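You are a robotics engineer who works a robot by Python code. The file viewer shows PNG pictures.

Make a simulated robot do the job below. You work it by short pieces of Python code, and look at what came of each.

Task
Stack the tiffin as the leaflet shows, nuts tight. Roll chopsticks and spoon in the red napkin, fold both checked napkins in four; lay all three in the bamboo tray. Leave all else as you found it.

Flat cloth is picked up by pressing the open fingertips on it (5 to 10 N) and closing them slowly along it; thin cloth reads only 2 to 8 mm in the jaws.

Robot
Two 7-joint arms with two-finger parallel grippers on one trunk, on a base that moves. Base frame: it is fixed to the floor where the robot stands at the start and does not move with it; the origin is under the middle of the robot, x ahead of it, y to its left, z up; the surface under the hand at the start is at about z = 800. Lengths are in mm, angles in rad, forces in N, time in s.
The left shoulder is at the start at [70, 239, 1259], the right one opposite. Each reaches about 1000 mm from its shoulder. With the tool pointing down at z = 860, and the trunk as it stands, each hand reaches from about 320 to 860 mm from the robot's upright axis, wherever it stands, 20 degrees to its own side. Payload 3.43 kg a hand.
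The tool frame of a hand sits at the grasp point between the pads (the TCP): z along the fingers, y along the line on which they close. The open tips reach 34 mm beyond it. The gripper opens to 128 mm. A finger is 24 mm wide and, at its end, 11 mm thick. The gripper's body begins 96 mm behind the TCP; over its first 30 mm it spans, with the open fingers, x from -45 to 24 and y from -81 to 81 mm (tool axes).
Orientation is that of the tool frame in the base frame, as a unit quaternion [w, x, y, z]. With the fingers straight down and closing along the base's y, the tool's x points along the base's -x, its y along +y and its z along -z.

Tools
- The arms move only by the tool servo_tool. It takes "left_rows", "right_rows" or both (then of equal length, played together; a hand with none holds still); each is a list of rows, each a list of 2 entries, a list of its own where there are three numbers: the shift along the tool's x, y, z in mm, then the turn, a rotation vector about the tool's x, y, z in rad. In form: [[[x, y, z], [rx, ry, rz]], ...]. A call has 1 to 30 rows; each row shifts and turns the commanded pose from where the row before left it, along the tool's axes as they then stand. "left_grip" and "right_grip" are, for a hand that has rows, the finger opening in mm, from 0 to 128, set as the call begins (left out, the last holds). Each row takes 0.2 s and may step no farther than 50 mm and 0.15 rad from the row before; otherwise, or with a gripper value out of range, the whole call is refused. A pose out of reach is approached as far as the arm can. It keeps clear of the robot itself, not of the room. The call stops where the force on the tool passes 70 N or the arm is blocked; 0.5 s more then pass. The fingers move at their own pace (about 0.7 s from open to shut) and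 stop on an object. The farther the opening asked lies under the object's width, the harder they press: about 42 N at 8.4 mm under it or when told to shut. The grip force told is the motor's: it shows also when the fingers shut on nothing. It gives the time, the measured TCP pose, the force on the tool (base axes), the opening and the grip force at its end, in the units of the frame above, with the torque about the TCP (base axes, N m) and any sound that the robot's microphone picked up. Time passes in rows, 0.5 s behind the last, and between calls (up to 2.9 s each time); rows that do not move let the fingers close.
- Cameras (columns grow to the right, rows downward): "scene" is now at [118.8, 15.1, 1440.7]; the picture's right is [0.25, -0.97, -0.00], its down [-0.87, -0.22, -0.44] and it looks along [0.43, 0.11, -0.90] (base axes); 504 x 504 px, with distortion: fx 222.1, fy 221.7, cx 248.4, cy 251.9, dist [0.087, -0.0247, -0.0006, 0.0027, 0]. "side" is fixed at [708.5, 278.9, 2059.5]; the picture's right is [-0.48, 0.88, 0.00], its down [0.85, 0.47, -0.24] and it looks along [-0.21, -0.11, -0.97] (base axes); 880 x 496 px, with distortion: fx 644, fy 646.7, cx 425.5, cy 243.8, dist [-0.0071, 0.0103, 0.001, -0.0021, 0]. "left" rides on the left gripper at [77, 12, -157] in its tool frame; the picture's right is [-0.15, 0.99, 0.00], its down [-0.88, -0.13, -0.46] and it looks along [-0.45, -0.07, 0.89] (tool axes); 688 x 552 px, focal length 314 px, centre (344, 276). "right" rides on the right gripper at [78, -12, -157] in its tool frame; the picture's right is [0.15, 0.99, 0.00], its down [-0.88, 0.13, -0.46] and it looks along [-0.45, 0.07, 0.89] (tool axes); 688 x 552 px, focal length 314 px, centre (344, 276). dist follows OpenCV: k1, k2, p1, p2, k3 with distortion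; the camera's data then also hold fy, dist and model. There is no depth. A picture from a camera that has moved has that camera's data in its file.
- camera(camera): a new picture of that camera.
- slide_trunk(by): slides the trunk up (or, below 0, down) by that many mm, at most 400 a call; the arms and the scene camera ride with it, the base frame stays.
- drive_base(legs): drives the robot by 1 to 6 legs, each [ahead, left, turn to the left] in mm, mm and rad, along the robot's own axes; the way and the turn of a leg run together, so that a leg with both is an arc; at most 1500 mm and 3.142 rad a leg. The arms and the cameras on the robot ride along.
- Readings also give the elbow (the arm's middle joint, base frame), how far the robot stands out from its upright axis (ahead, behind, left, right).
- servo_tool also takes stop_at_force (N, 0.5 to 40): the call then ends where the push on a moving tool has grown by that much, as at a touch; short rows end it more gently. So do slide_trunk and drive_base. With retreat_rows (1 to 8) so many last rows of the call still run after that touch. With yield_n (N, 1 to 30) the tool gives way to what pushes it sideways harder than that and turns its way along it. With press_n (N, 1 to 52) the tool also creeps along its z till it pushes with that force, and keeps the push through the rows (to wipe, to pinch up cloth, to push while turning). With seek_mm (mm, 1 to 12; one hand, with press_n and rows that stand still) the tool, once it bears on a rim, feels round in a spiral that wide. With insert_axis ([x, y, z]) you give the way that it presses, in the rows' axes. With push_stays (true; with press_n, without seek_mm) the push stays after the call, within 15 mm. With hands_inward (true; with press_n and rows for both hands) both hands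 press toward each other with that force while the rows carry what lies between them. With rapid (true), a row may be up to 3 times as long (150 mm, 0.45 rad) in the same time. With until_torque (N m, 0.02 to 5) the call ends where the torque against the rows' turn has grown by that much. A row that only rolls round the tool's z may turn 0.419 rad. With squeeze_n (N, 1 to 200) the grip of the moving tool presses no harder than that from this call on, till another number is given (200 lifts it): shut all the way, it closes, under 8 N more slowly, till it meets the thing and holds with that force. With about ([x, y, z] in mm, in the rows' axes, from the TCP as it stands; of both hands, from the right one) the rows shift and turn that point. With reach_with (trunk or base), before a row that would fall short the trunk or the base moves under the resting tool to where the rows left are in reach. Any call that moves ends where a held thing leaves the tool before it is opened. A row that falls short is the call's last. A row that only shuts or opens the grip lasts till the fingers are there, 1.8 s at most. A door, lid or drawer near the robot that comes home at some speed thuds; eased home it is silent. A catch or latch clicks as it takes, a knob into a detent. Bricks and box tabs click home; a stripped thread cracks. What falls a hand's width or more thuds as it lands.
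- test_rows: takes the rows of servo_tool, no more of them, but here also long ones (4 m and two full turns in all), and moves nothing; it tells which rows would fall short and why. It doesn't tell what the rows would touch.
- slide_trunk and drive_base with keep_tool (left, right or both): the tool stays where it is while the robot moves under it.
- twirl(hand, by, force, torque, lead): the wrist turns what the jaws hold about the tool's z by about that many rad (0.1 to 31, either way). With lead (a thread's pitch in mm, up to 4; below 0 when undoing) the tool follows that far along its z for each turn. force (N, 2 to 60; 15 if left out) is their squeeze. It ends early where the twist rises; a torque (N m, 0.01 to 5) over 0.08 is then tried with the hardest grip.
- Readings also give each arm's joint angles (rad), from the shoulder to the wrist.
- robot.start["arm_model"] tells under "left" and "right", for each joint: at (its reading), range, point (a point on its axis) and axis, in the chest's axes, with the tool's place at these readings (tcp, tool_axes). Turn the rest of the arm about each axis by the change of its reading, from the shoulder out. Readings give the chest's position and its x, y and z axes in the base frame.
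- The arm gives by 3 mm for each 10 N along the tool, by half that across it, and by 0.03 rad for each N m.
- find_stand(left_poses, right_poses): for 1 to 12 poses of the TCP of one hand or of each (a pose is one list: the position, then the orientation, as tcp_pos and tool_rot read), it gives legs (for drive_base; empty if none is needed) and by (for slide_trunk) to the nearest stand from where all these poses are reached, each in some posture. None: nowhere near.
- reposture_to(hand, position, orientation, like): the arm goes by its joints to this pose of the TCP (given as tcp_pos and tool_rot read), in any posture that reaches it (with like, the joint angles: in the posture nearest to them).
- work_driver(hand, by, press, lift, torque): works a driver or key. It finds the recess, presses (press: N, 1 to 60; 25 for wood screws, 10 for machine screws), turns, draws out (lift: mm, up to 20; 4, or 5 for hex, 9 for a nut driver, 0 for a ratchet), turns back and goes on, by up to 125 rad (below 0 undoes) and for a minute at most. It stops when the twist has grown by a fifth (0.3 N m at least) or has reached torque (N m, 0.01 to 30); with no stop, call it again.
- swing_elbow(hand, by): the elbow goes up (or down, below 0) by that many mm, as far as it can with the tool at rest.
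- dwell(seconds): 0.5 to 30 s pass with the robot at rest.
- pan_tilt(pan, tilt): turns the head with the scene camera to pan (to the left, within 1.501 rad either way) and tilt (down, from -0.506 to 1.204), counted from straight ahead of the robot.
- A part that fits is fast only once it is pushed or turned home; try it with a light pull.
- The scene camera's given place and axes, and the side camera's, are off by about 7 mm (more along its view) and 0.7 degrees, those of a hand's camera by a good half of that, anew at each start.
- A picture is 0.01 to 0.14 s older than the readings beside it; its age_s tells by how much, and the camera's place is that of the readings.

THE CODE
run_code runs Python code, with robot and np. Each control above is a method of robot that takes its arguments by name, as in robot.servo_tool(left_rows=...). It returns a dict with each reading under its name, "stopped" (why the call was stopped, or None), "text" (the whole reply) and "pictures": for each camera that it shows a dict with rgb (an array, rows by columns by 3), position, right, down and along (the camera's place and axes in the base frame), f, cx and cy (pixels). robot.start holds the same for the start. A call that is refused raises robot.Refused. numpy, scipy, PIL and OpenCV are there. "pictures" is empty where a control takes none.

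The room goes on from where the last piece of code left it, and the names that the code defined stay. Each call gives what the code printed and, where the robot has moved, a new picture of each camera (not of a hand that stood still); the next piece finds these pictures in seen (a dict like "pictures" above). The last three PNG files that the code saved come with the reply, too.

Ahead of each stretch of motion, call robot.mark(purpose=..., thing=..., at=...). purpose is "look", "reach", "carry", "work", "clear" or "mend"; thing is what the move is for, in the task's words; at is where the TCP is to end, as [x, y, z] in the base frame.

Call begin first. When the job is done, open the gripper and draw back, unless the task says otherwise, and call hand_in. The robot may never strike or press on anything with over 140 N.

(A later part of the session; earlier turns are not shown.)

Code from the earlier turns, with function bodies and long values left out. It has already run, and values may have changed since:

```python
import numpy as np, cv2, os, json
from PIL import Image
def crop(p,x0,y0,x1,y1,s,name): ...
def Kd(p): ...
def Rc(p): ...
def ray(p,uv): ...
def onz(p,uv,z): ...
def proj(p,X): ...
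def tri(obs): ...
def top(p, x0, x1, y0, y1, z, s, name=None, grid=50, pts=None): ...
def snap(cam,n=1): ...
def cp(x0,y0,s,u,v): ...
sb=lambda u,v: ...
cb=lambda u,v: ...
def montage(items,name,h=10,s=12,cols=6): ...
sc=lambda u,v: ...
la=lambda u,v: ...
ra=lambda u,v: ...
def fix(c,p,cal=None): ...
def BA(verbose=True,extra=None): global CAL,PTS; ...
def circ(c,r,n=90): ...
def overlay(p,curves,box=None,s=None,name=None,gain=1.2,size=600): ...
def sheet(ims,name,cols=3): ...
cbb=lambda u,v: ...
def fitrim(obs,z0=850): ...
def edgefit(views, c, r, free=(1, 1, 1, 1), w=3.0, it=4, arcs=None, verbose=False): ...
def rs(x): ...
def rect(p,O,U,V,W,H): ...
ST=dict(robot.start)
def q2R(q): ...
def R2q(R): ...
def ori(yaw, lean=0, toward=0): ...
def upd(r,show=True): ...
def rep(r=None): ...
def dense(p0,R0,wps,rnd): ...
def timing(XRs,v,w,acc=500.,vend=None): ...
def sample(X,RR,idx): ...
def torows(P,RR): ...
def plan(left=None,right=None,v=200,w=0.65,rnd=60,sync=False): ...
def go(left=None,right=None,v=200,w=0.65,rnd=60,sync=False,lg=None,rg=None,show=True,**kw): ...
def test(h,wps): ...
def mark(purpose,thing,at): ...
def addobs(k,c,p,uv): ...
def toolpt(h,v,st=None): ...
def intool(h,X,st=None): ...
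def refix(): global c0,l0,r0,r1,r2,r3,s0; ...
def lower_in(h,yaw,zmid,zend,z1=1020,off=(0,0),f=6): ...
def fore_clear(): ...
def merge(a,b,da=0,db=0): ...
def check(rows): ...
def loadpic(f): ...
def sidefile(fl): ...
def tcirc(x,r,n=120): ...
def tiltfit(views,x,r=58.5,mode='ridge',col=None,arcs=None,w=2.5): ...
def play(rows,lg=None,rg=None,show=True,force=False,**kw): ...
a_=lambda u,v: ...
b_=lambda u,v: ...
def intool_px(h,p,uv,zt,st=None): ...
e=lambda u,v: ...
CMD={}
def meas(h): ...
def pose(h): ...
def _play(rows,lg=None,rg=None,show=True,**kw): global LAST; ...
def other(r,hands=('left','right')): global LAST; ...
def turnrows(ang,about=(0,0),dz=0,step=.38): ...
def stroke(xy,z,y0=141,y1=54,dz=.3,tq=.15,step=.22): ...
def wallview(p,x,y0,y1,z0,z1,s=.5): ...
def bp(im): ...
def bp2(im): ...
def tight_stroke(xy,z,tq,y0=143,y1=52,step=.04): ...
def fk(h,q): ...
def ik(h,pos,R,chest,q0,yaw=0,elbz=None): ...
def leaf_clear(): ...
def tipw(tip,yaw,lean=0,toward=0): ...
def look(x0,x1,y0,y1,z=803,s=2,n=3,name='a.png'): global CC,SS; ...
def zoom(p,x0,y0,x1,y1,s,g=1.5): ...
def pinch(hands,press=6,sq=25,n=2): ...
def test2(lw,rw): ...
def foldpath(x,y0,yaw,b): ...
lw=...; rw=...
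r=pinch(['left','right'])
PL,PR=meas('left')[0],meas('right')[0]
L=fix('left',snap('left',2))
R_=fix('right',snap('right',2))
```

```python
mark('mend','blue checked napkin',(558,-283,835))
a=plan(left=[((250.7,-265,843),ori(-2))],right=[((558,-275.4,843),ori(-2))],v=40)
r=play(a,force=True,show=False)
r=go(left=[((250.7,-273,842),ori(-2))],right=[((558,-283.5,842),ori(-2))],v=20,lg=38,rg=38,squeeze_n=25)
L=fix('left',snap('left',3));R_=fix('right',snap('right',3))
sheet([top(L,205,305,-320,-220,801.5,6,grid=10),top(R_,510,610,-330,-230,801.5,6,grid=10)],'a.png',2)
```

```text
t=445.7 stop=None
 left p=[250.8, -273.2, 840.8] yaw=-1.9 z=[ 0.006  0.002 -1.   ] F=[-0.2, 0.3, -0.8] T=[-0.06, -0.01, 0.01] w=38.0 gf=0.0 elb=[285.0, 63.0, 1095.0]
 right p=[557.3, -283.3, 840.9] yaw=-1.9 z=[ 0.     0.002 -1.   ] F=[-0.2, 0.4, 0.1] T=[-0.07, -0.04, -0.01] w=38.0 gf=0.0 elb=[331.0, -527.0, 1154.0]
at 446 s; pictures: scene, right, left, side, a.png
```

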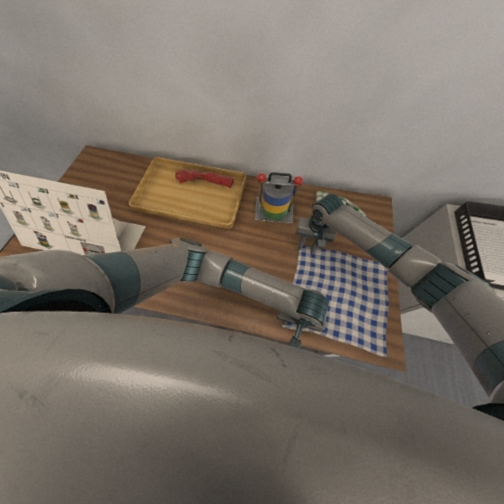

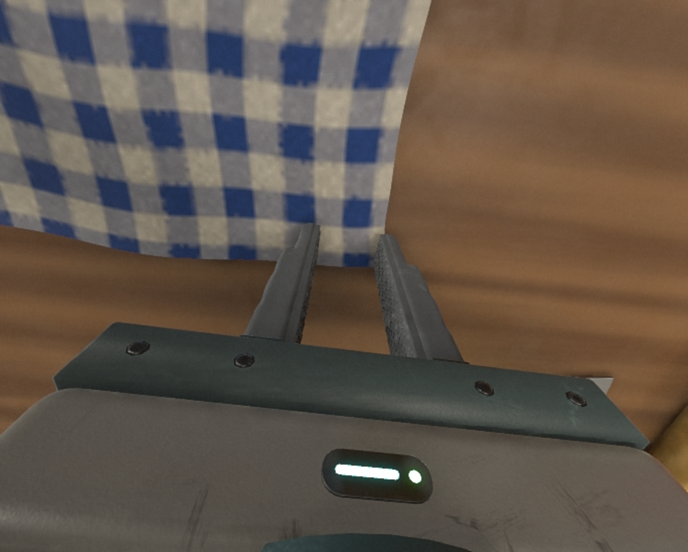

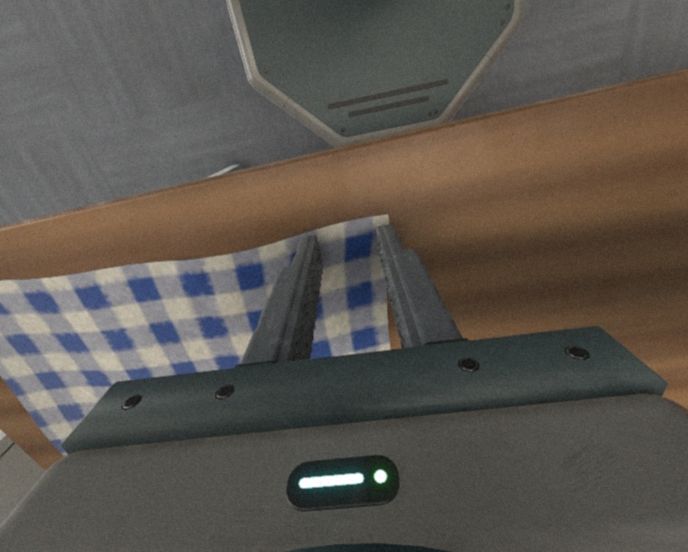

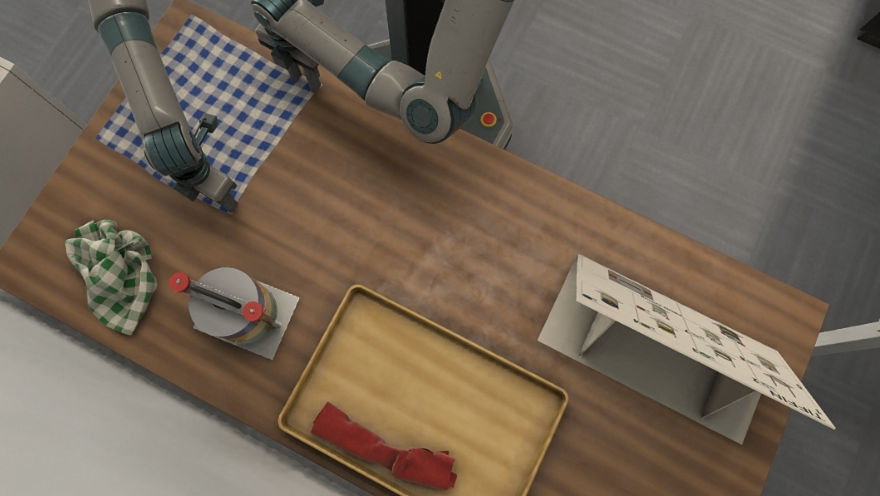

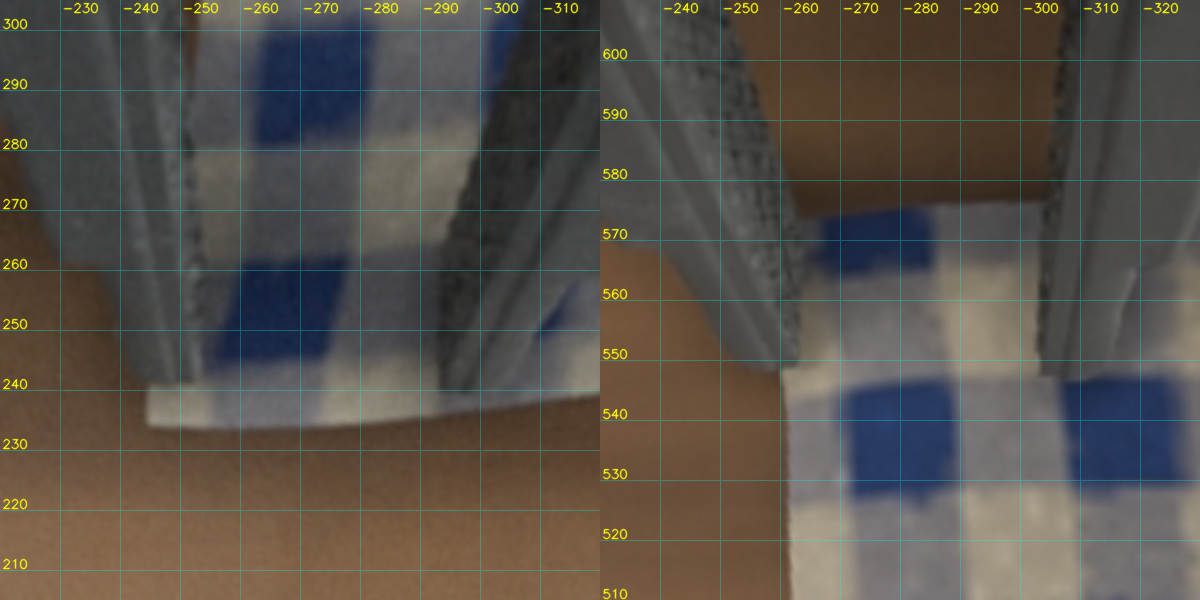

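```python
mark('reach','blue checked napkin',(558,-283.3,835))
r=go(left=[((251,-270.3,837),ori(-2))],right=[((557.5,-283.3,837),ori(-2))],v=30,show=False)
r=pinch(['left','right'],press=8)
PL,PR=meas('left')[0],meas('right')[0]
L=fix('left',snap('left',2));R_=fix('right',snap('right',2))
sheet([cv2.resize(L['rgb'][150:370,230:470],None,fx=3,fy=3,interpolation=cv2.INTER_CUBIC),cv2.resize(R_['rgb'][150:370,230:470],None,fx=3,fy=3,interpolation=cv2.INTER_CUBIC)],'a.png',2)
```

```text
t=450.7 stop=None
 left p=[251.1, -271.1, 835.3] yaw=-1.8 z=[ 0.002 -0.002 -1.   ] F=[-1.0, -0.3, 8.6] T=[-0.12, -0.09, 0.0] w=2.2 gf=10.3 elb=[283.0, 66.0, 1093.0]
 right p=[558.1, -283.1, 835.4] yaw=-1.9 z=[ 0.004 -0.    -1.   ] F=[0.4, -0.2, 8.8] T=[0.04, -0.06, 0.01] w=2.2 gf=10.0 elb=[330.0, -523.0, 1151.0]
at 451 s; pictures: scene, right, left, side, a.png
```

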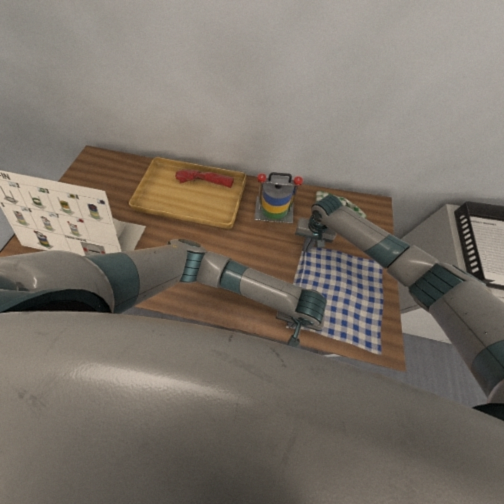

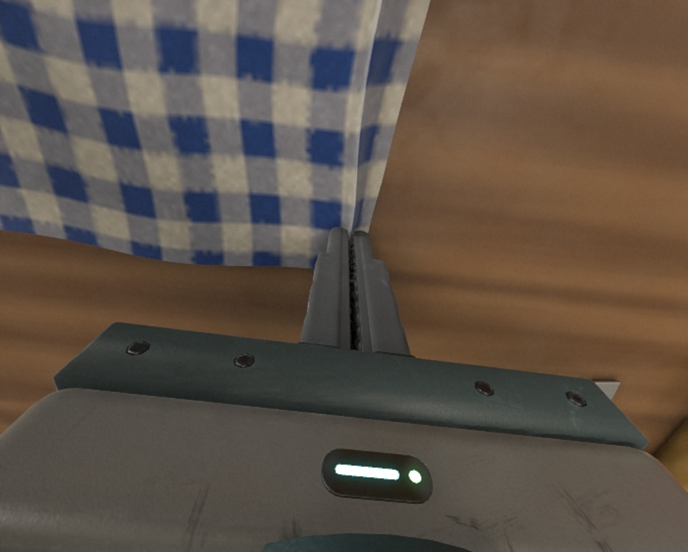

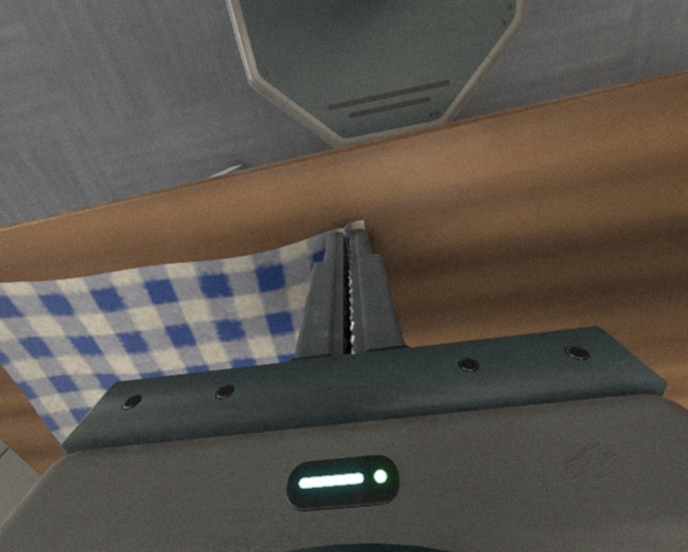

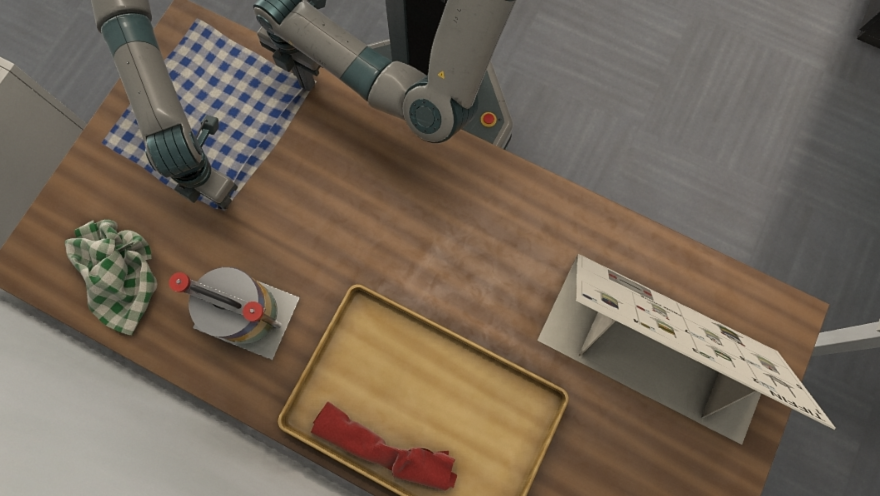

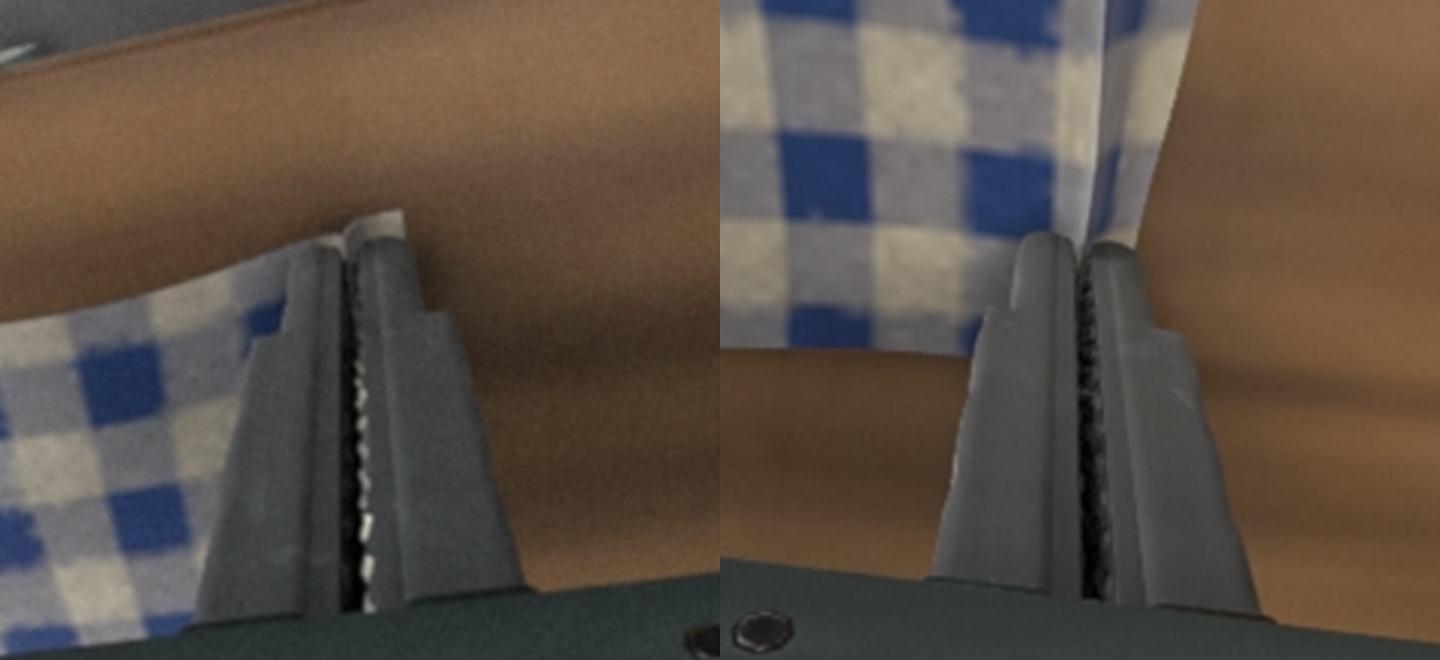

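```python
mark('work','blue checked napkin',(558,-17,846))
CMD.pop('left',None);CMD.pop('right',None)
r=go(left=[((251,-262,843),None),((251,-8,846),ori(-1.5))],right=[((558,-274,843),None),((558,-17,846),ori(-1.5))],v=150,rnd=8,sync=True,lg=0,rg=0,squeeze_n=25)
print(leaf_clear())
look(190,620,-380,60,z=801.5,s=2,n=3,name='a.png')
```

```text
t=454.3 stop=None
 left p=[251.8, -6.9, 843.6] yaw=-1.8 z=[ 0.     0.004 -1.   ] F=[-0.4, 0.0, -0.8] T=[-0.01, -0.12, 0.01] w=2.0 gf=24.6 elb=[245.0, 319.0, 1163.0]
 right p=[558.7, -17.6, 841.9] yaw=-1.6 z=[-0.004 -0.004 -1.   ] F=[-0.7, -0.5, 0.6] T=[0.11, -0.1, 0.0] w=2.0 gf=24.1 elb=[349.0, -265.0, 1184.0]
(246, 246)
at 454 s; pictures: scene, right, left, side, a.png
```

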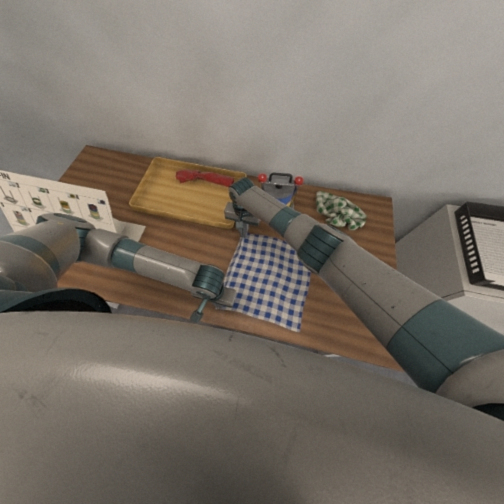

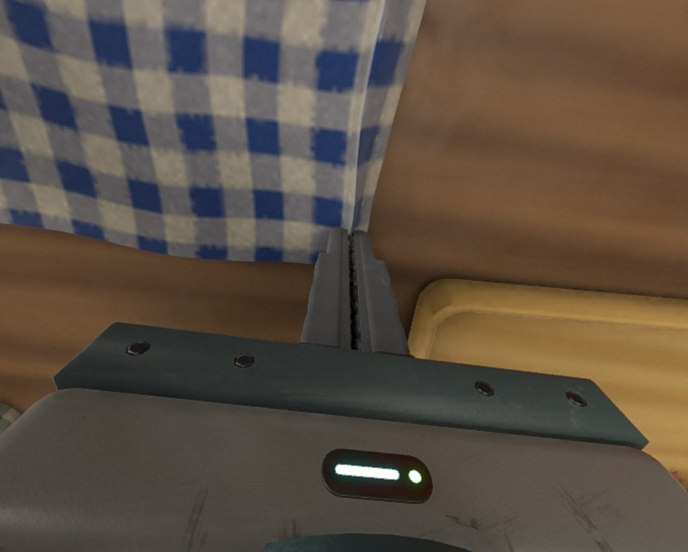

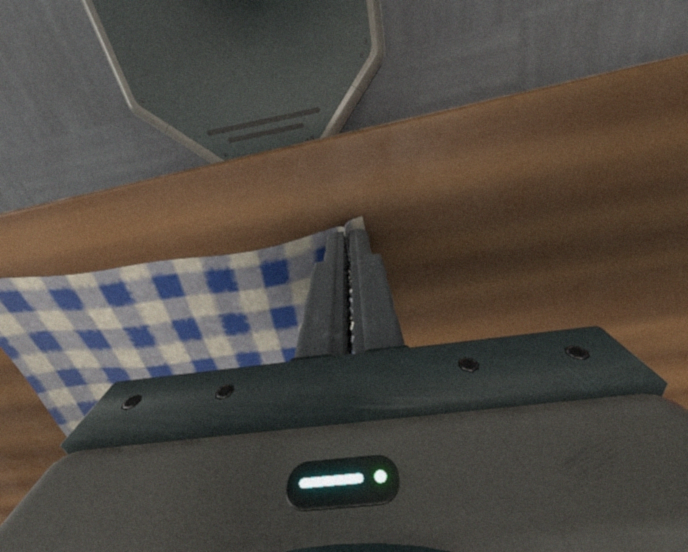

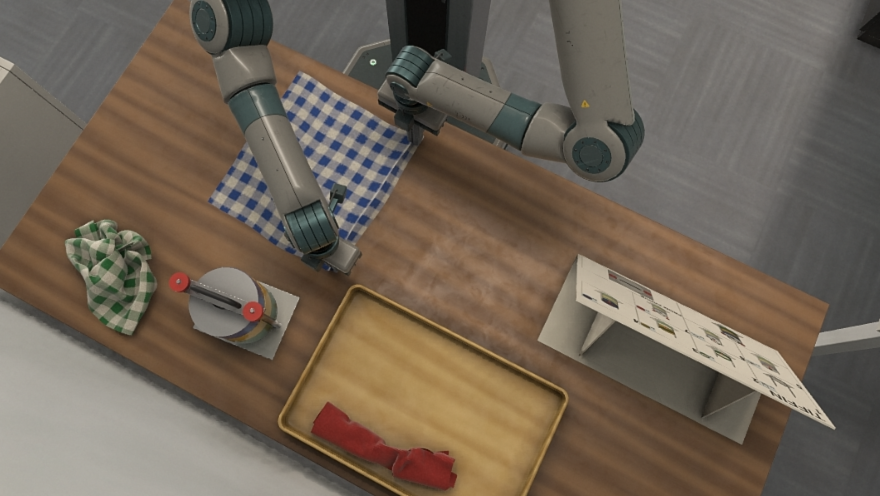

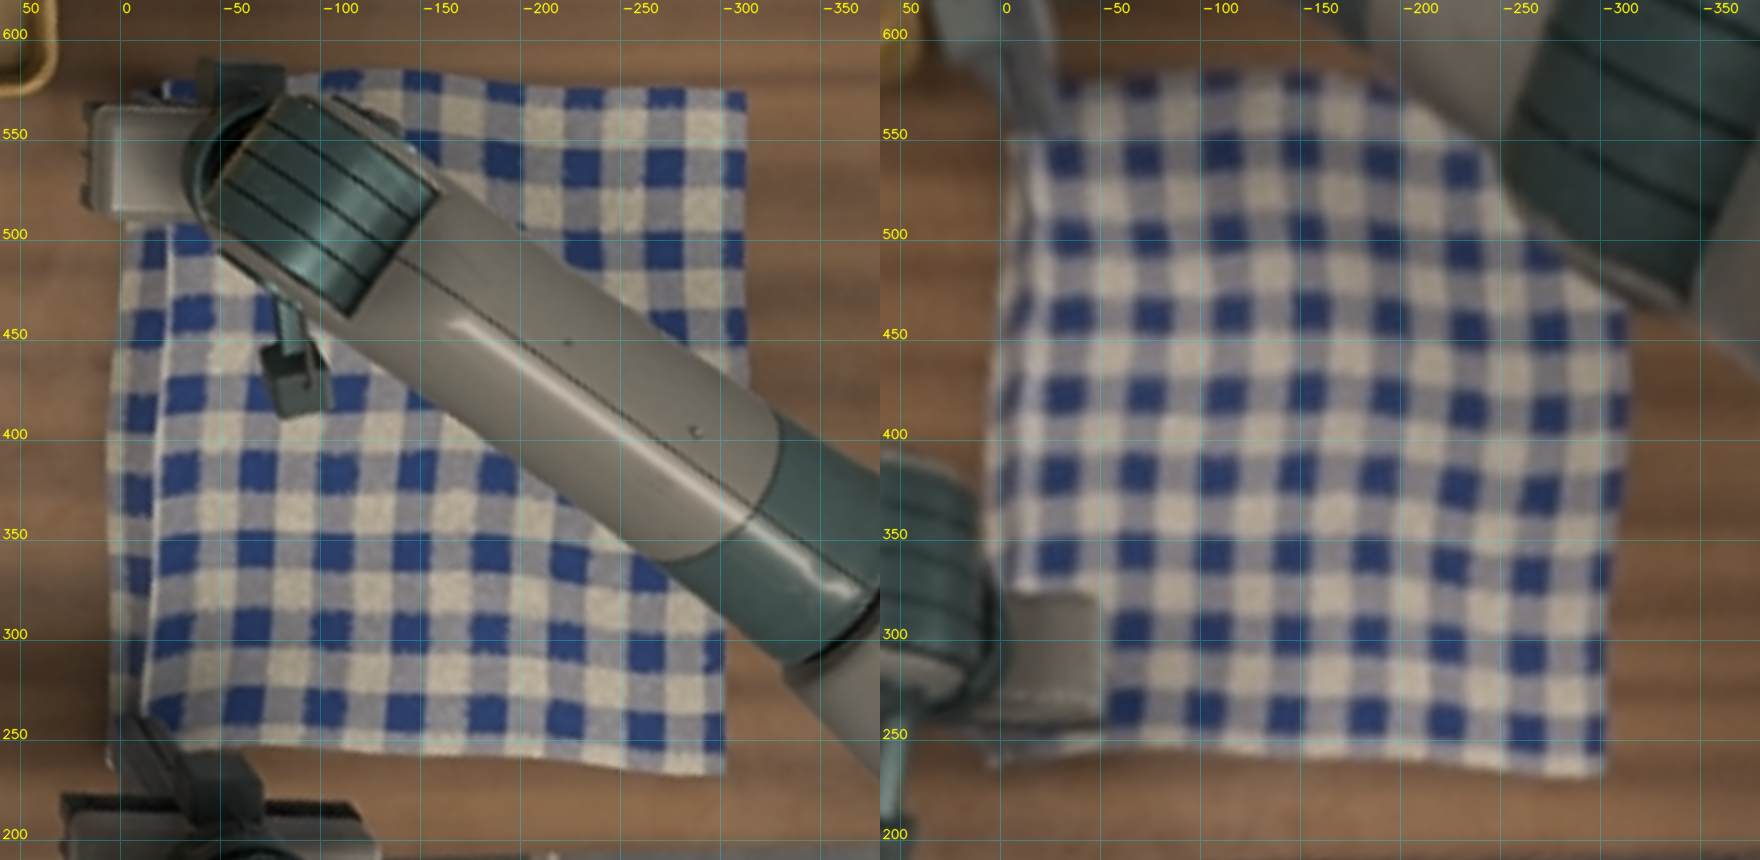

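```python
def zpath(x,dy,yh,lean,yaw=-1.5):
    P=[((x,-50+dy,930),lean*.5),((x,yh+dy,1102),lean),((x,yh-50+dy,1068),lean*.8),((x,yh-195+dy,915),0),((x,yh-65+dy,806),0)]
    return [tipw(p,yaw,l,90) for p,l in P]
for yh in (-100,-140):
  for lean in (0,15,30):
    print(yh,lean,test2(zpath(252,0,yh,lean),zpath(558,-10,yh,lean))[:260])
print(ST['left_joint angles'] if 'left_joint angles' in ST else list(ST))
```

```text
-100 0 left hand would fall short: row 2, 3 (row 2: joint 4 at its end (1 is at the shoulder); short by 106.0 mm and 0.0 rad; another posture of the arm reaches the last pose; with reach_with the robot looks for a place from which the rows are in reach)
-100 15 every row is in reach
-100 30 every row is in reach
-140 0 left hand would fall short: row 2 (row 2: joint 4 at its end (1 is at the shoulder); short by 61.0 mm and 0.0 rad; another posture of the arm reaches the last pose; with reach_with the robot looks for a place from which the rows are in reach)
-140 15 every row is in reach
-140 30 every row is in reach
[0.634, 0.689, -1.728, 2.149, 0.534, -1.412, 1.581]
at 454 s; pictures: scene, side
```

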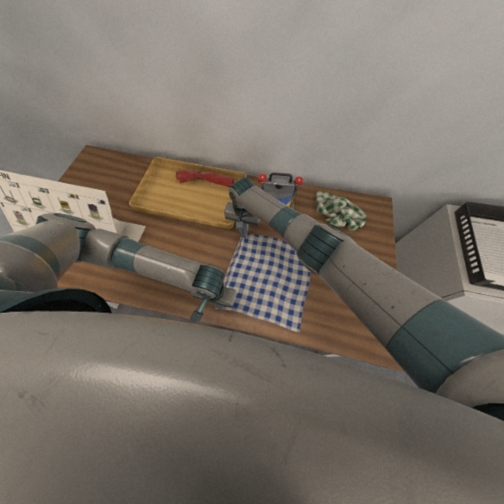

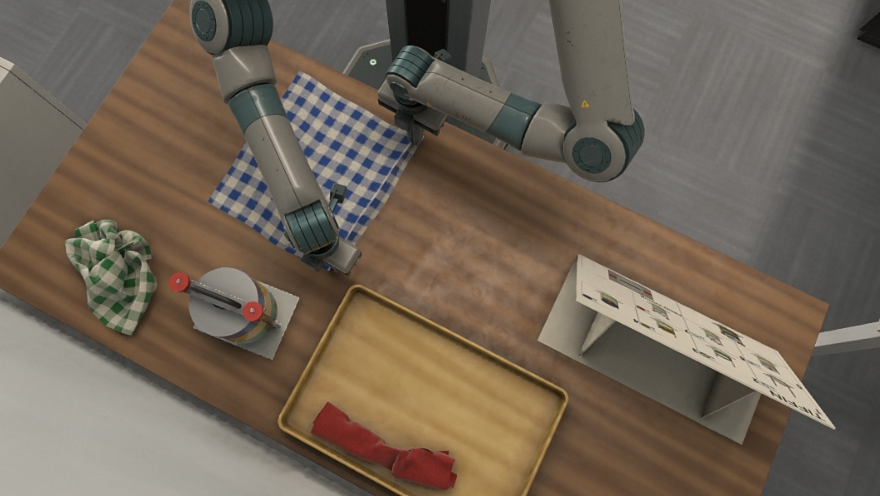

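```python
def both(P,xl,xr,dyr,yaw=-1.5,tow=90):
    return dict(left=[tipw((xl,y,z),yaw,l,tow) for y,z,l in P],right=[tipw((xr,y+dyr,z),yaw,l,tow) for y,z,l in P])
mark('work','blue checked napkin',tipw((558,-130,1112),-1.5,25,90)[0])
r=go(**both([(-45,915,10),(-105,1050,21),(-120,1112,25)],252,558,-10.5),v=150,rnd=60,sync=True)
print(leaf_clear())
SS=fix('side',snap('side',1));CC=fix('scene',snap('scene',2))
Image.fromarray(SS['rgb'][0:330,60:560]).resize((1500,990),Image.LANCZOS).save('s.png')
Image.fromarray(CC['rgb']).resize((1008,1008),Image.LANCZOS).save('c.png')
```

```text
t=458.0 stop=None
 left p=[253.1, -136.5, 1141.4] yaw=-1.7 z=[-0.002  0.424 -0.906] F=[-1.5, 0.6, -2.5] T=[0.07, -0.24, -0.12] w=2.0 gf=24.5 elb=[467.0, 10.0, 1434.0]
 right p=[559.5, -146.6, 1140.7] yaw=-2.0 z=[-0.007  0.422 -0.907] F=[-0.3, -0.4, 1.1] T=[-0.06, 0.0, 0.0] w=2.0 gf=24.5 elb=[388.0, -499.0, 1210.0]
(535, 535)
at 459 s; pictures: scene, right, left, side, s.png, c.png
```

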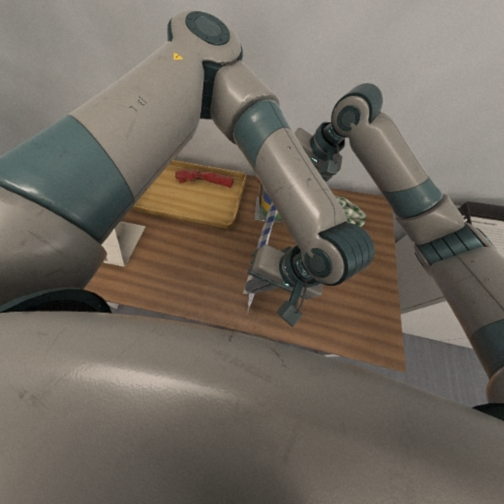

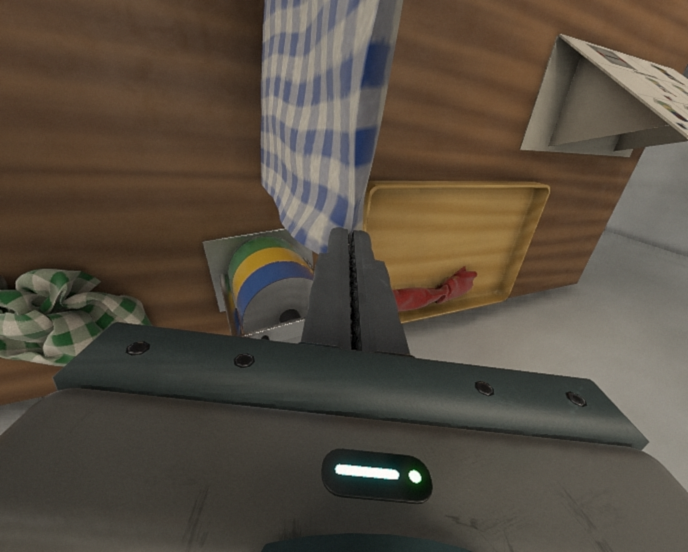

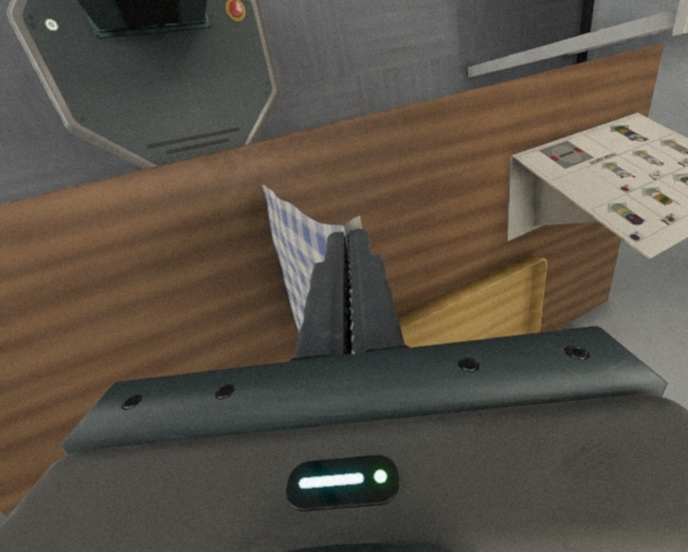

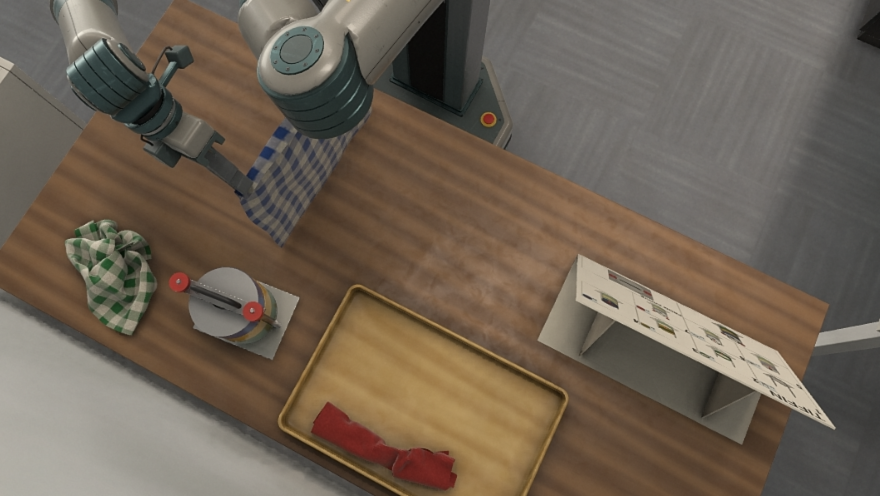

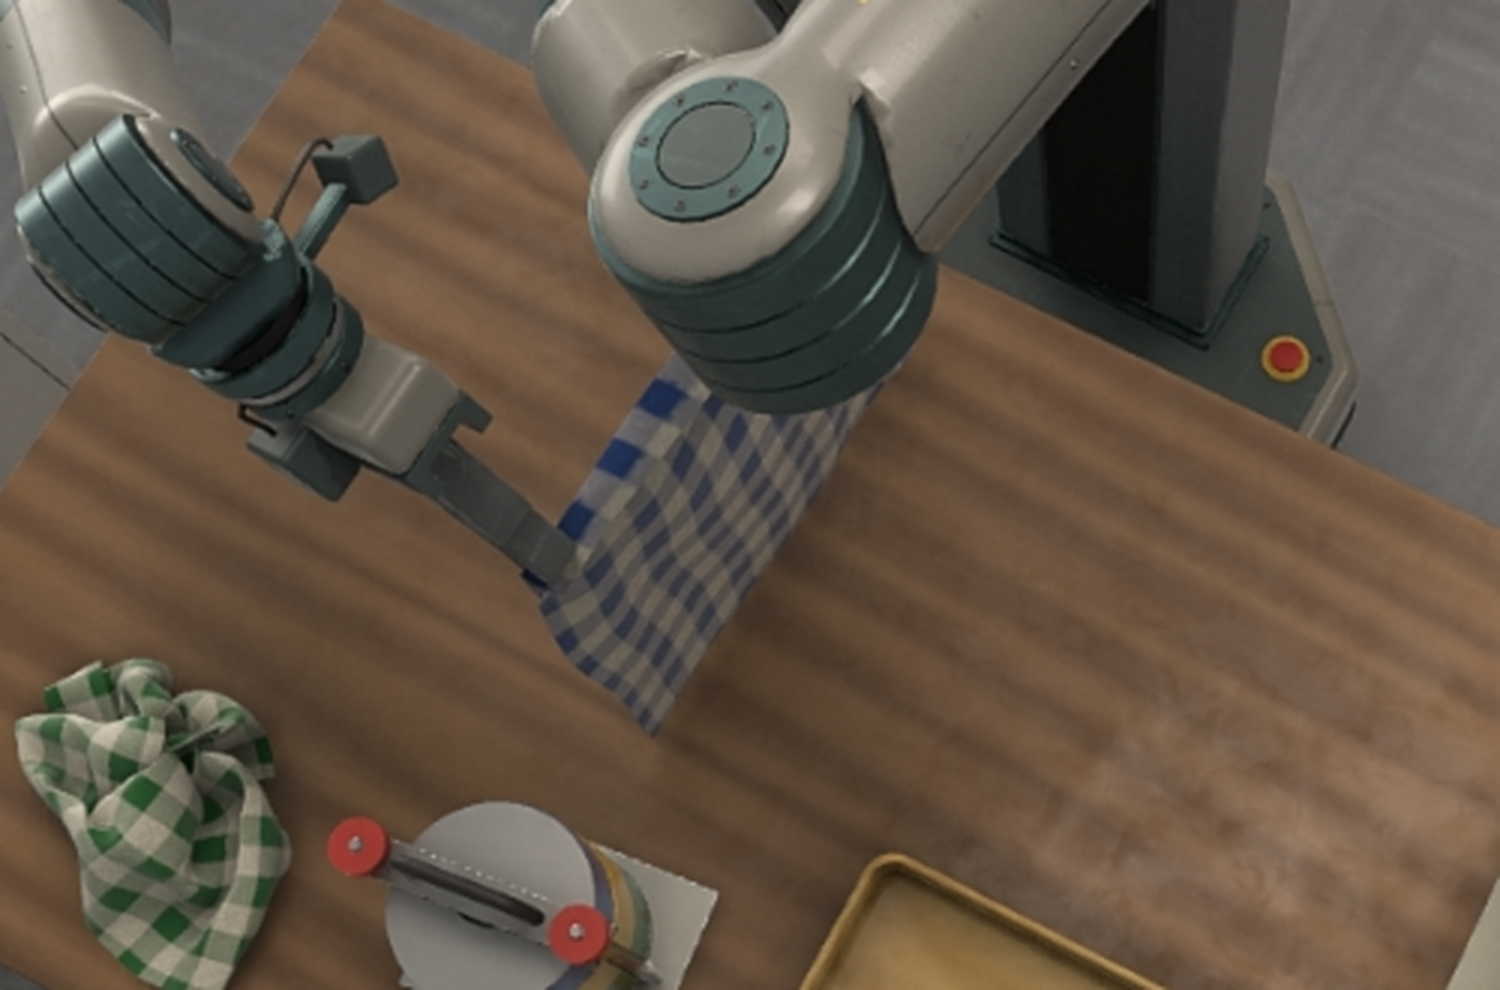

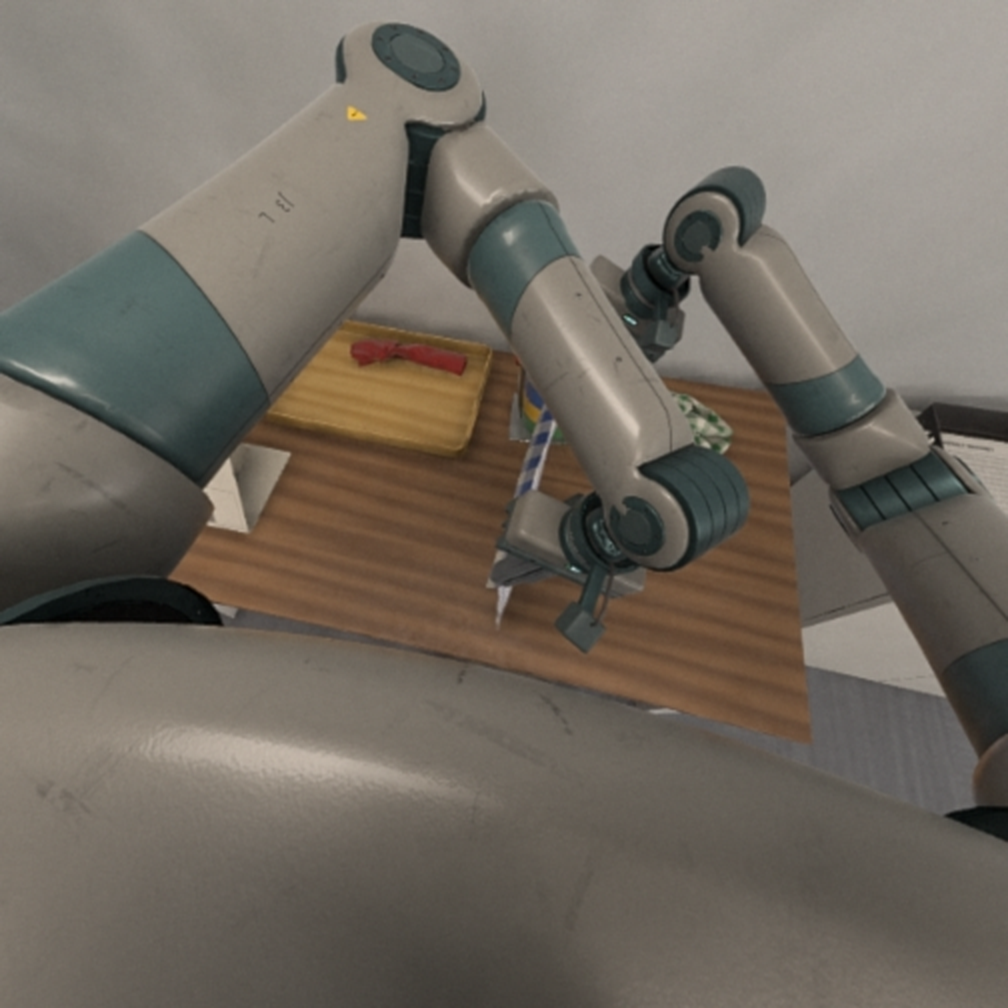

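```python
mark('work','blue checked napkin',tipw((558,-345,914),-1.5)[0])
r=go(**both([(-136,1097,24),(-188,1060,19),(-335,914,0)],252,558,-10.5),v=130,rnd=25,sync=True)
print(leaf_clear())
look(190,620,-400,-60,z=801.5,s=2,n=2,name='a.png')
L=fix('left',snap('left',2));R_=fix('right',snap('right',2))
sheet([top(L,190,620,-400,-60,801.5,2),top(R_,190,620,-400,-60,801.5,2)],'b.png',2)
```

```text
t=463.0 stop=None
 left p=[251.8, -334.9, 946.6] yaw=-1.3 z=[ 0.     0.004 -1.   ] F=[0.1, 0.3, -0.1] T=[-0.06, 0.02, 0.01] w=2.0 gf=23.8 elb=[417.0, -60.0, 1286.0]
 right p=[558.5, -344.8, 946.8] yaw=-1.6 z=[ 0.     0.002 -1.   ] F=[-0.9, 0.0, 0.7] T=[0.03, -0.15, 0.0] w=2.0 gf=24.1 elb=[326.0, -594.0, 1184.0]
(510, 510)
at 463 s; pictures: scene, right, left, side, a.png, b.png
```

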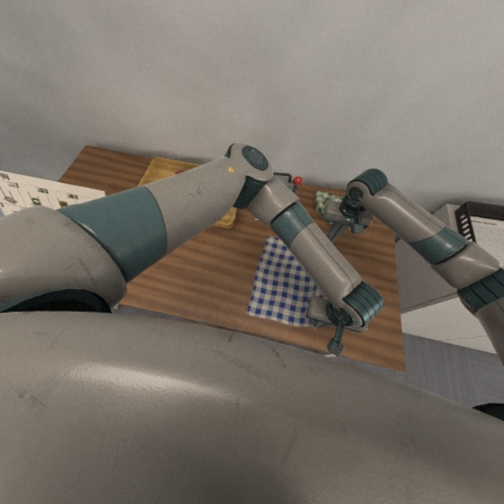

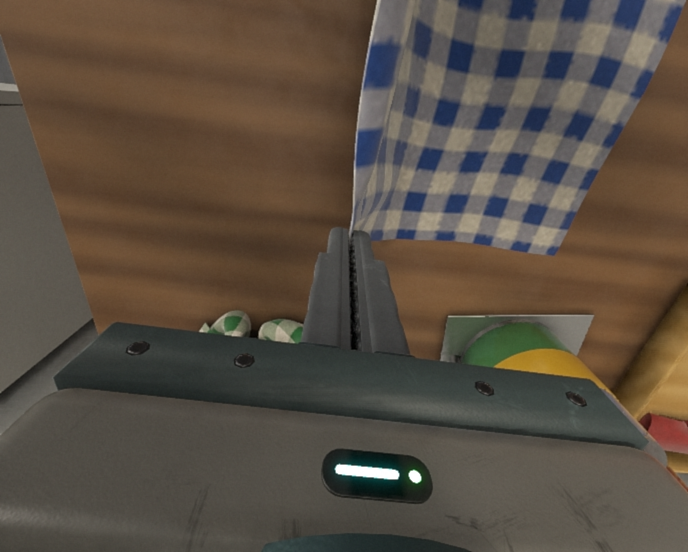

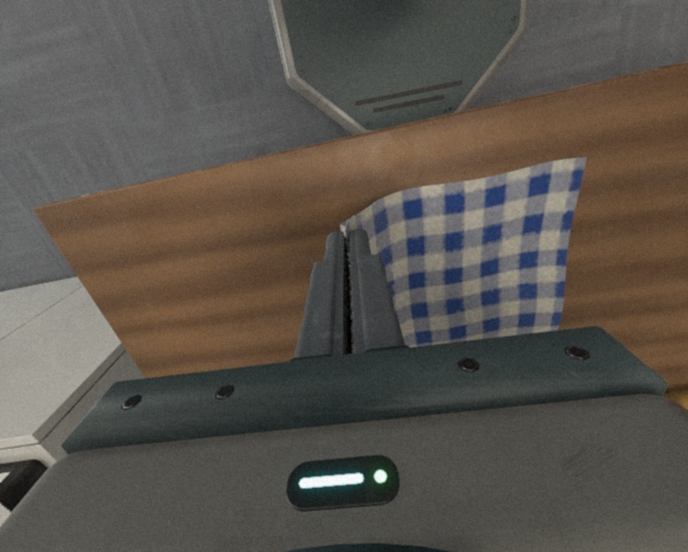

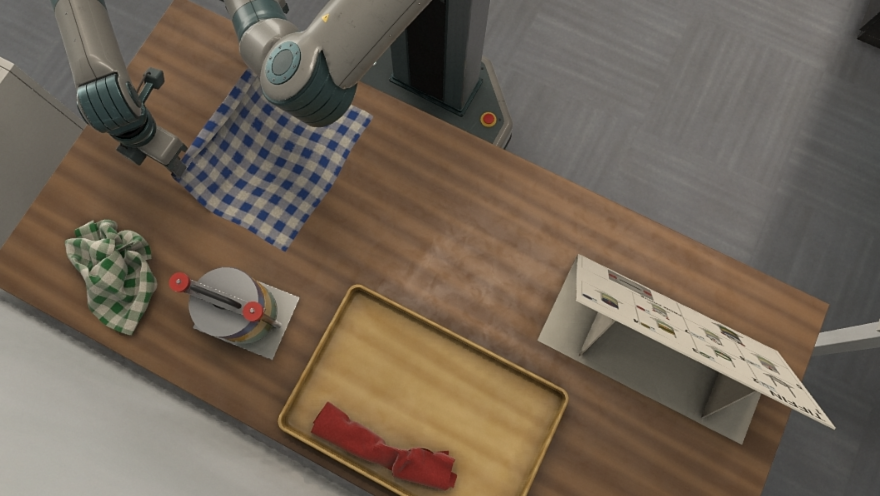

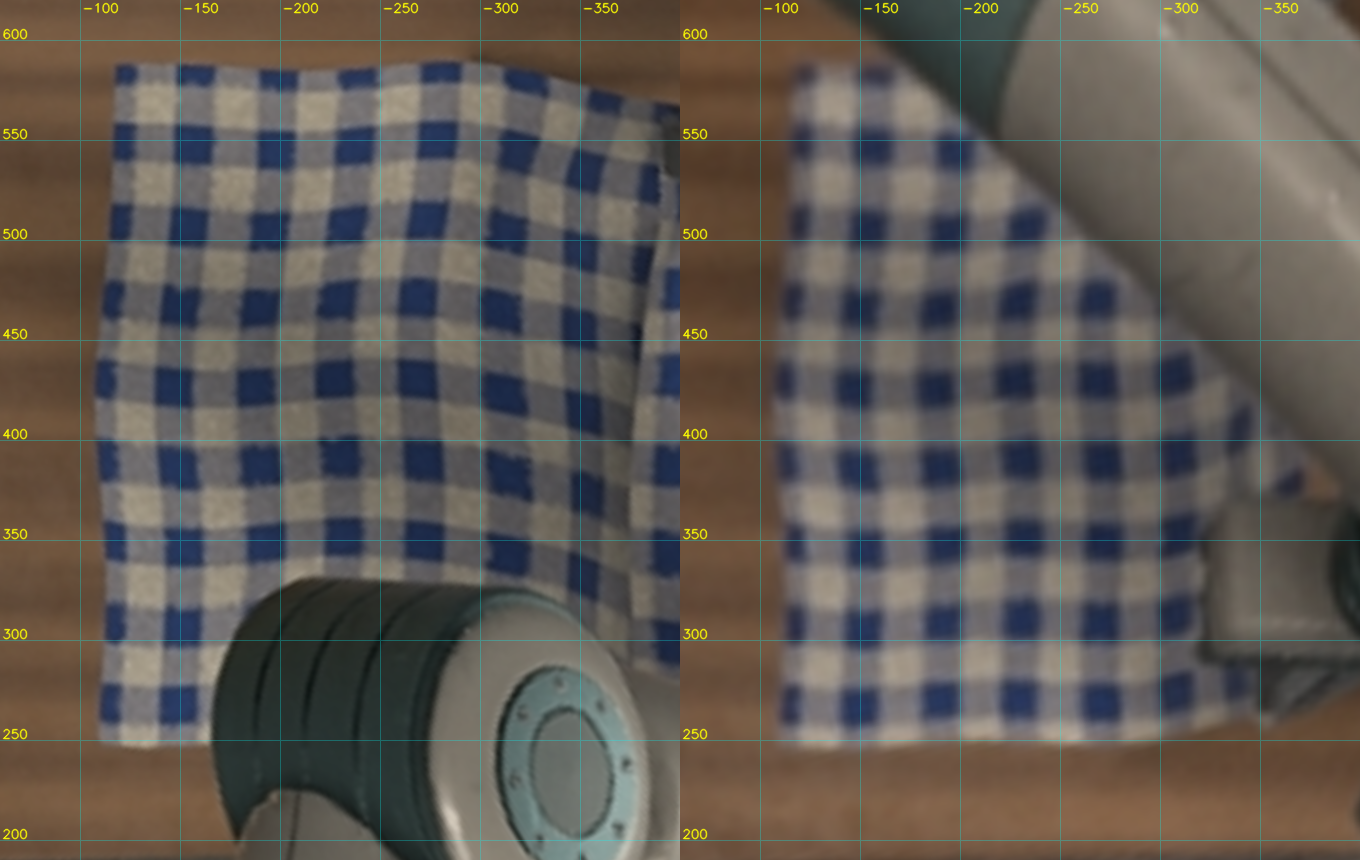

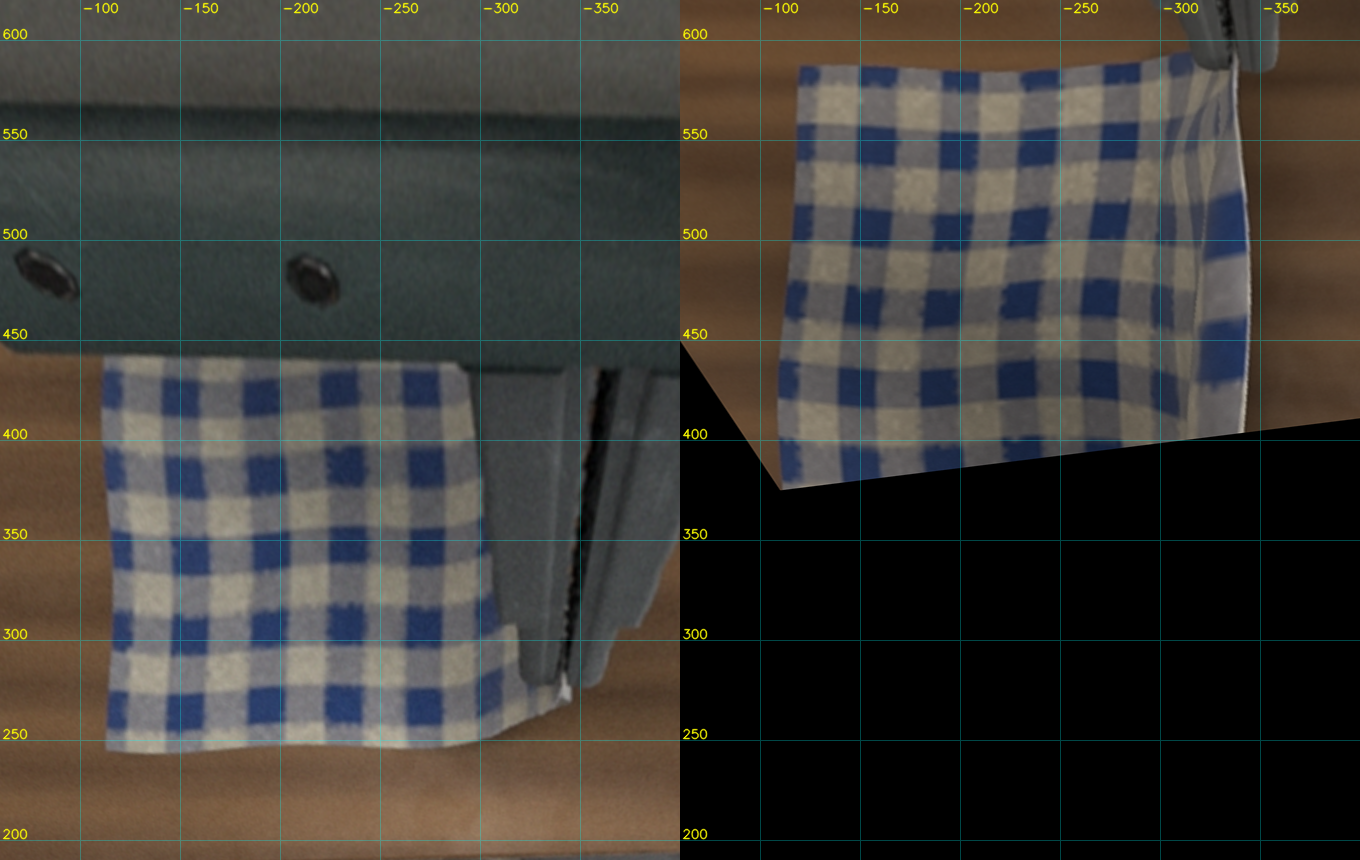

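```python
mark('work','blue checked napkin',tipw((568,-160,807),-1.5)[0])
lw=[tipw(p,-1.3) for p in((255,-290,917),(259,-224,874),(262,-153,807))]
rw=[tipw(p,-1.3) for p in((561,-299,917),(565,-232,874),(568.5,-160,807))]
r=go(left=lw,right=rw,v=120,rnd=30,sync=True)
L=fix('left',snap('left',2));R_=fix('right',snap('right',2))
sheet([top(L,210,410,-320,-80,803,3),top(R_,420,620,-320,-80,803,3)],'b.png',2)
look(190,620,-400,-60,z=803,s=2,n=2,name='a.png')
```

```text
t=465.7 stop=None
 left p=[261.9, -152.1, 840.5] yaw=-1.3 z=[ 0.     0.002 -1.   ] F=[0.2, 0.3, -0.1] T=[-0.06, -0.09, 0.01] w=2.0 gf=24.7 elb=[403.0, 118.0, 1221.0]
 right p=[568.6, -159.0, 840.5] yaw=-1.6 z=[ 0.     0.002 -1.   ] F=[-0.6, -0.4, 1.8] T=[0.06, 0.05, 0.0] w=2.0 gf=24.6 elb=[348.0, -410.0, 1147.0]
at 466 s; pictures: scene, right, left, side, b.png, a.png
```

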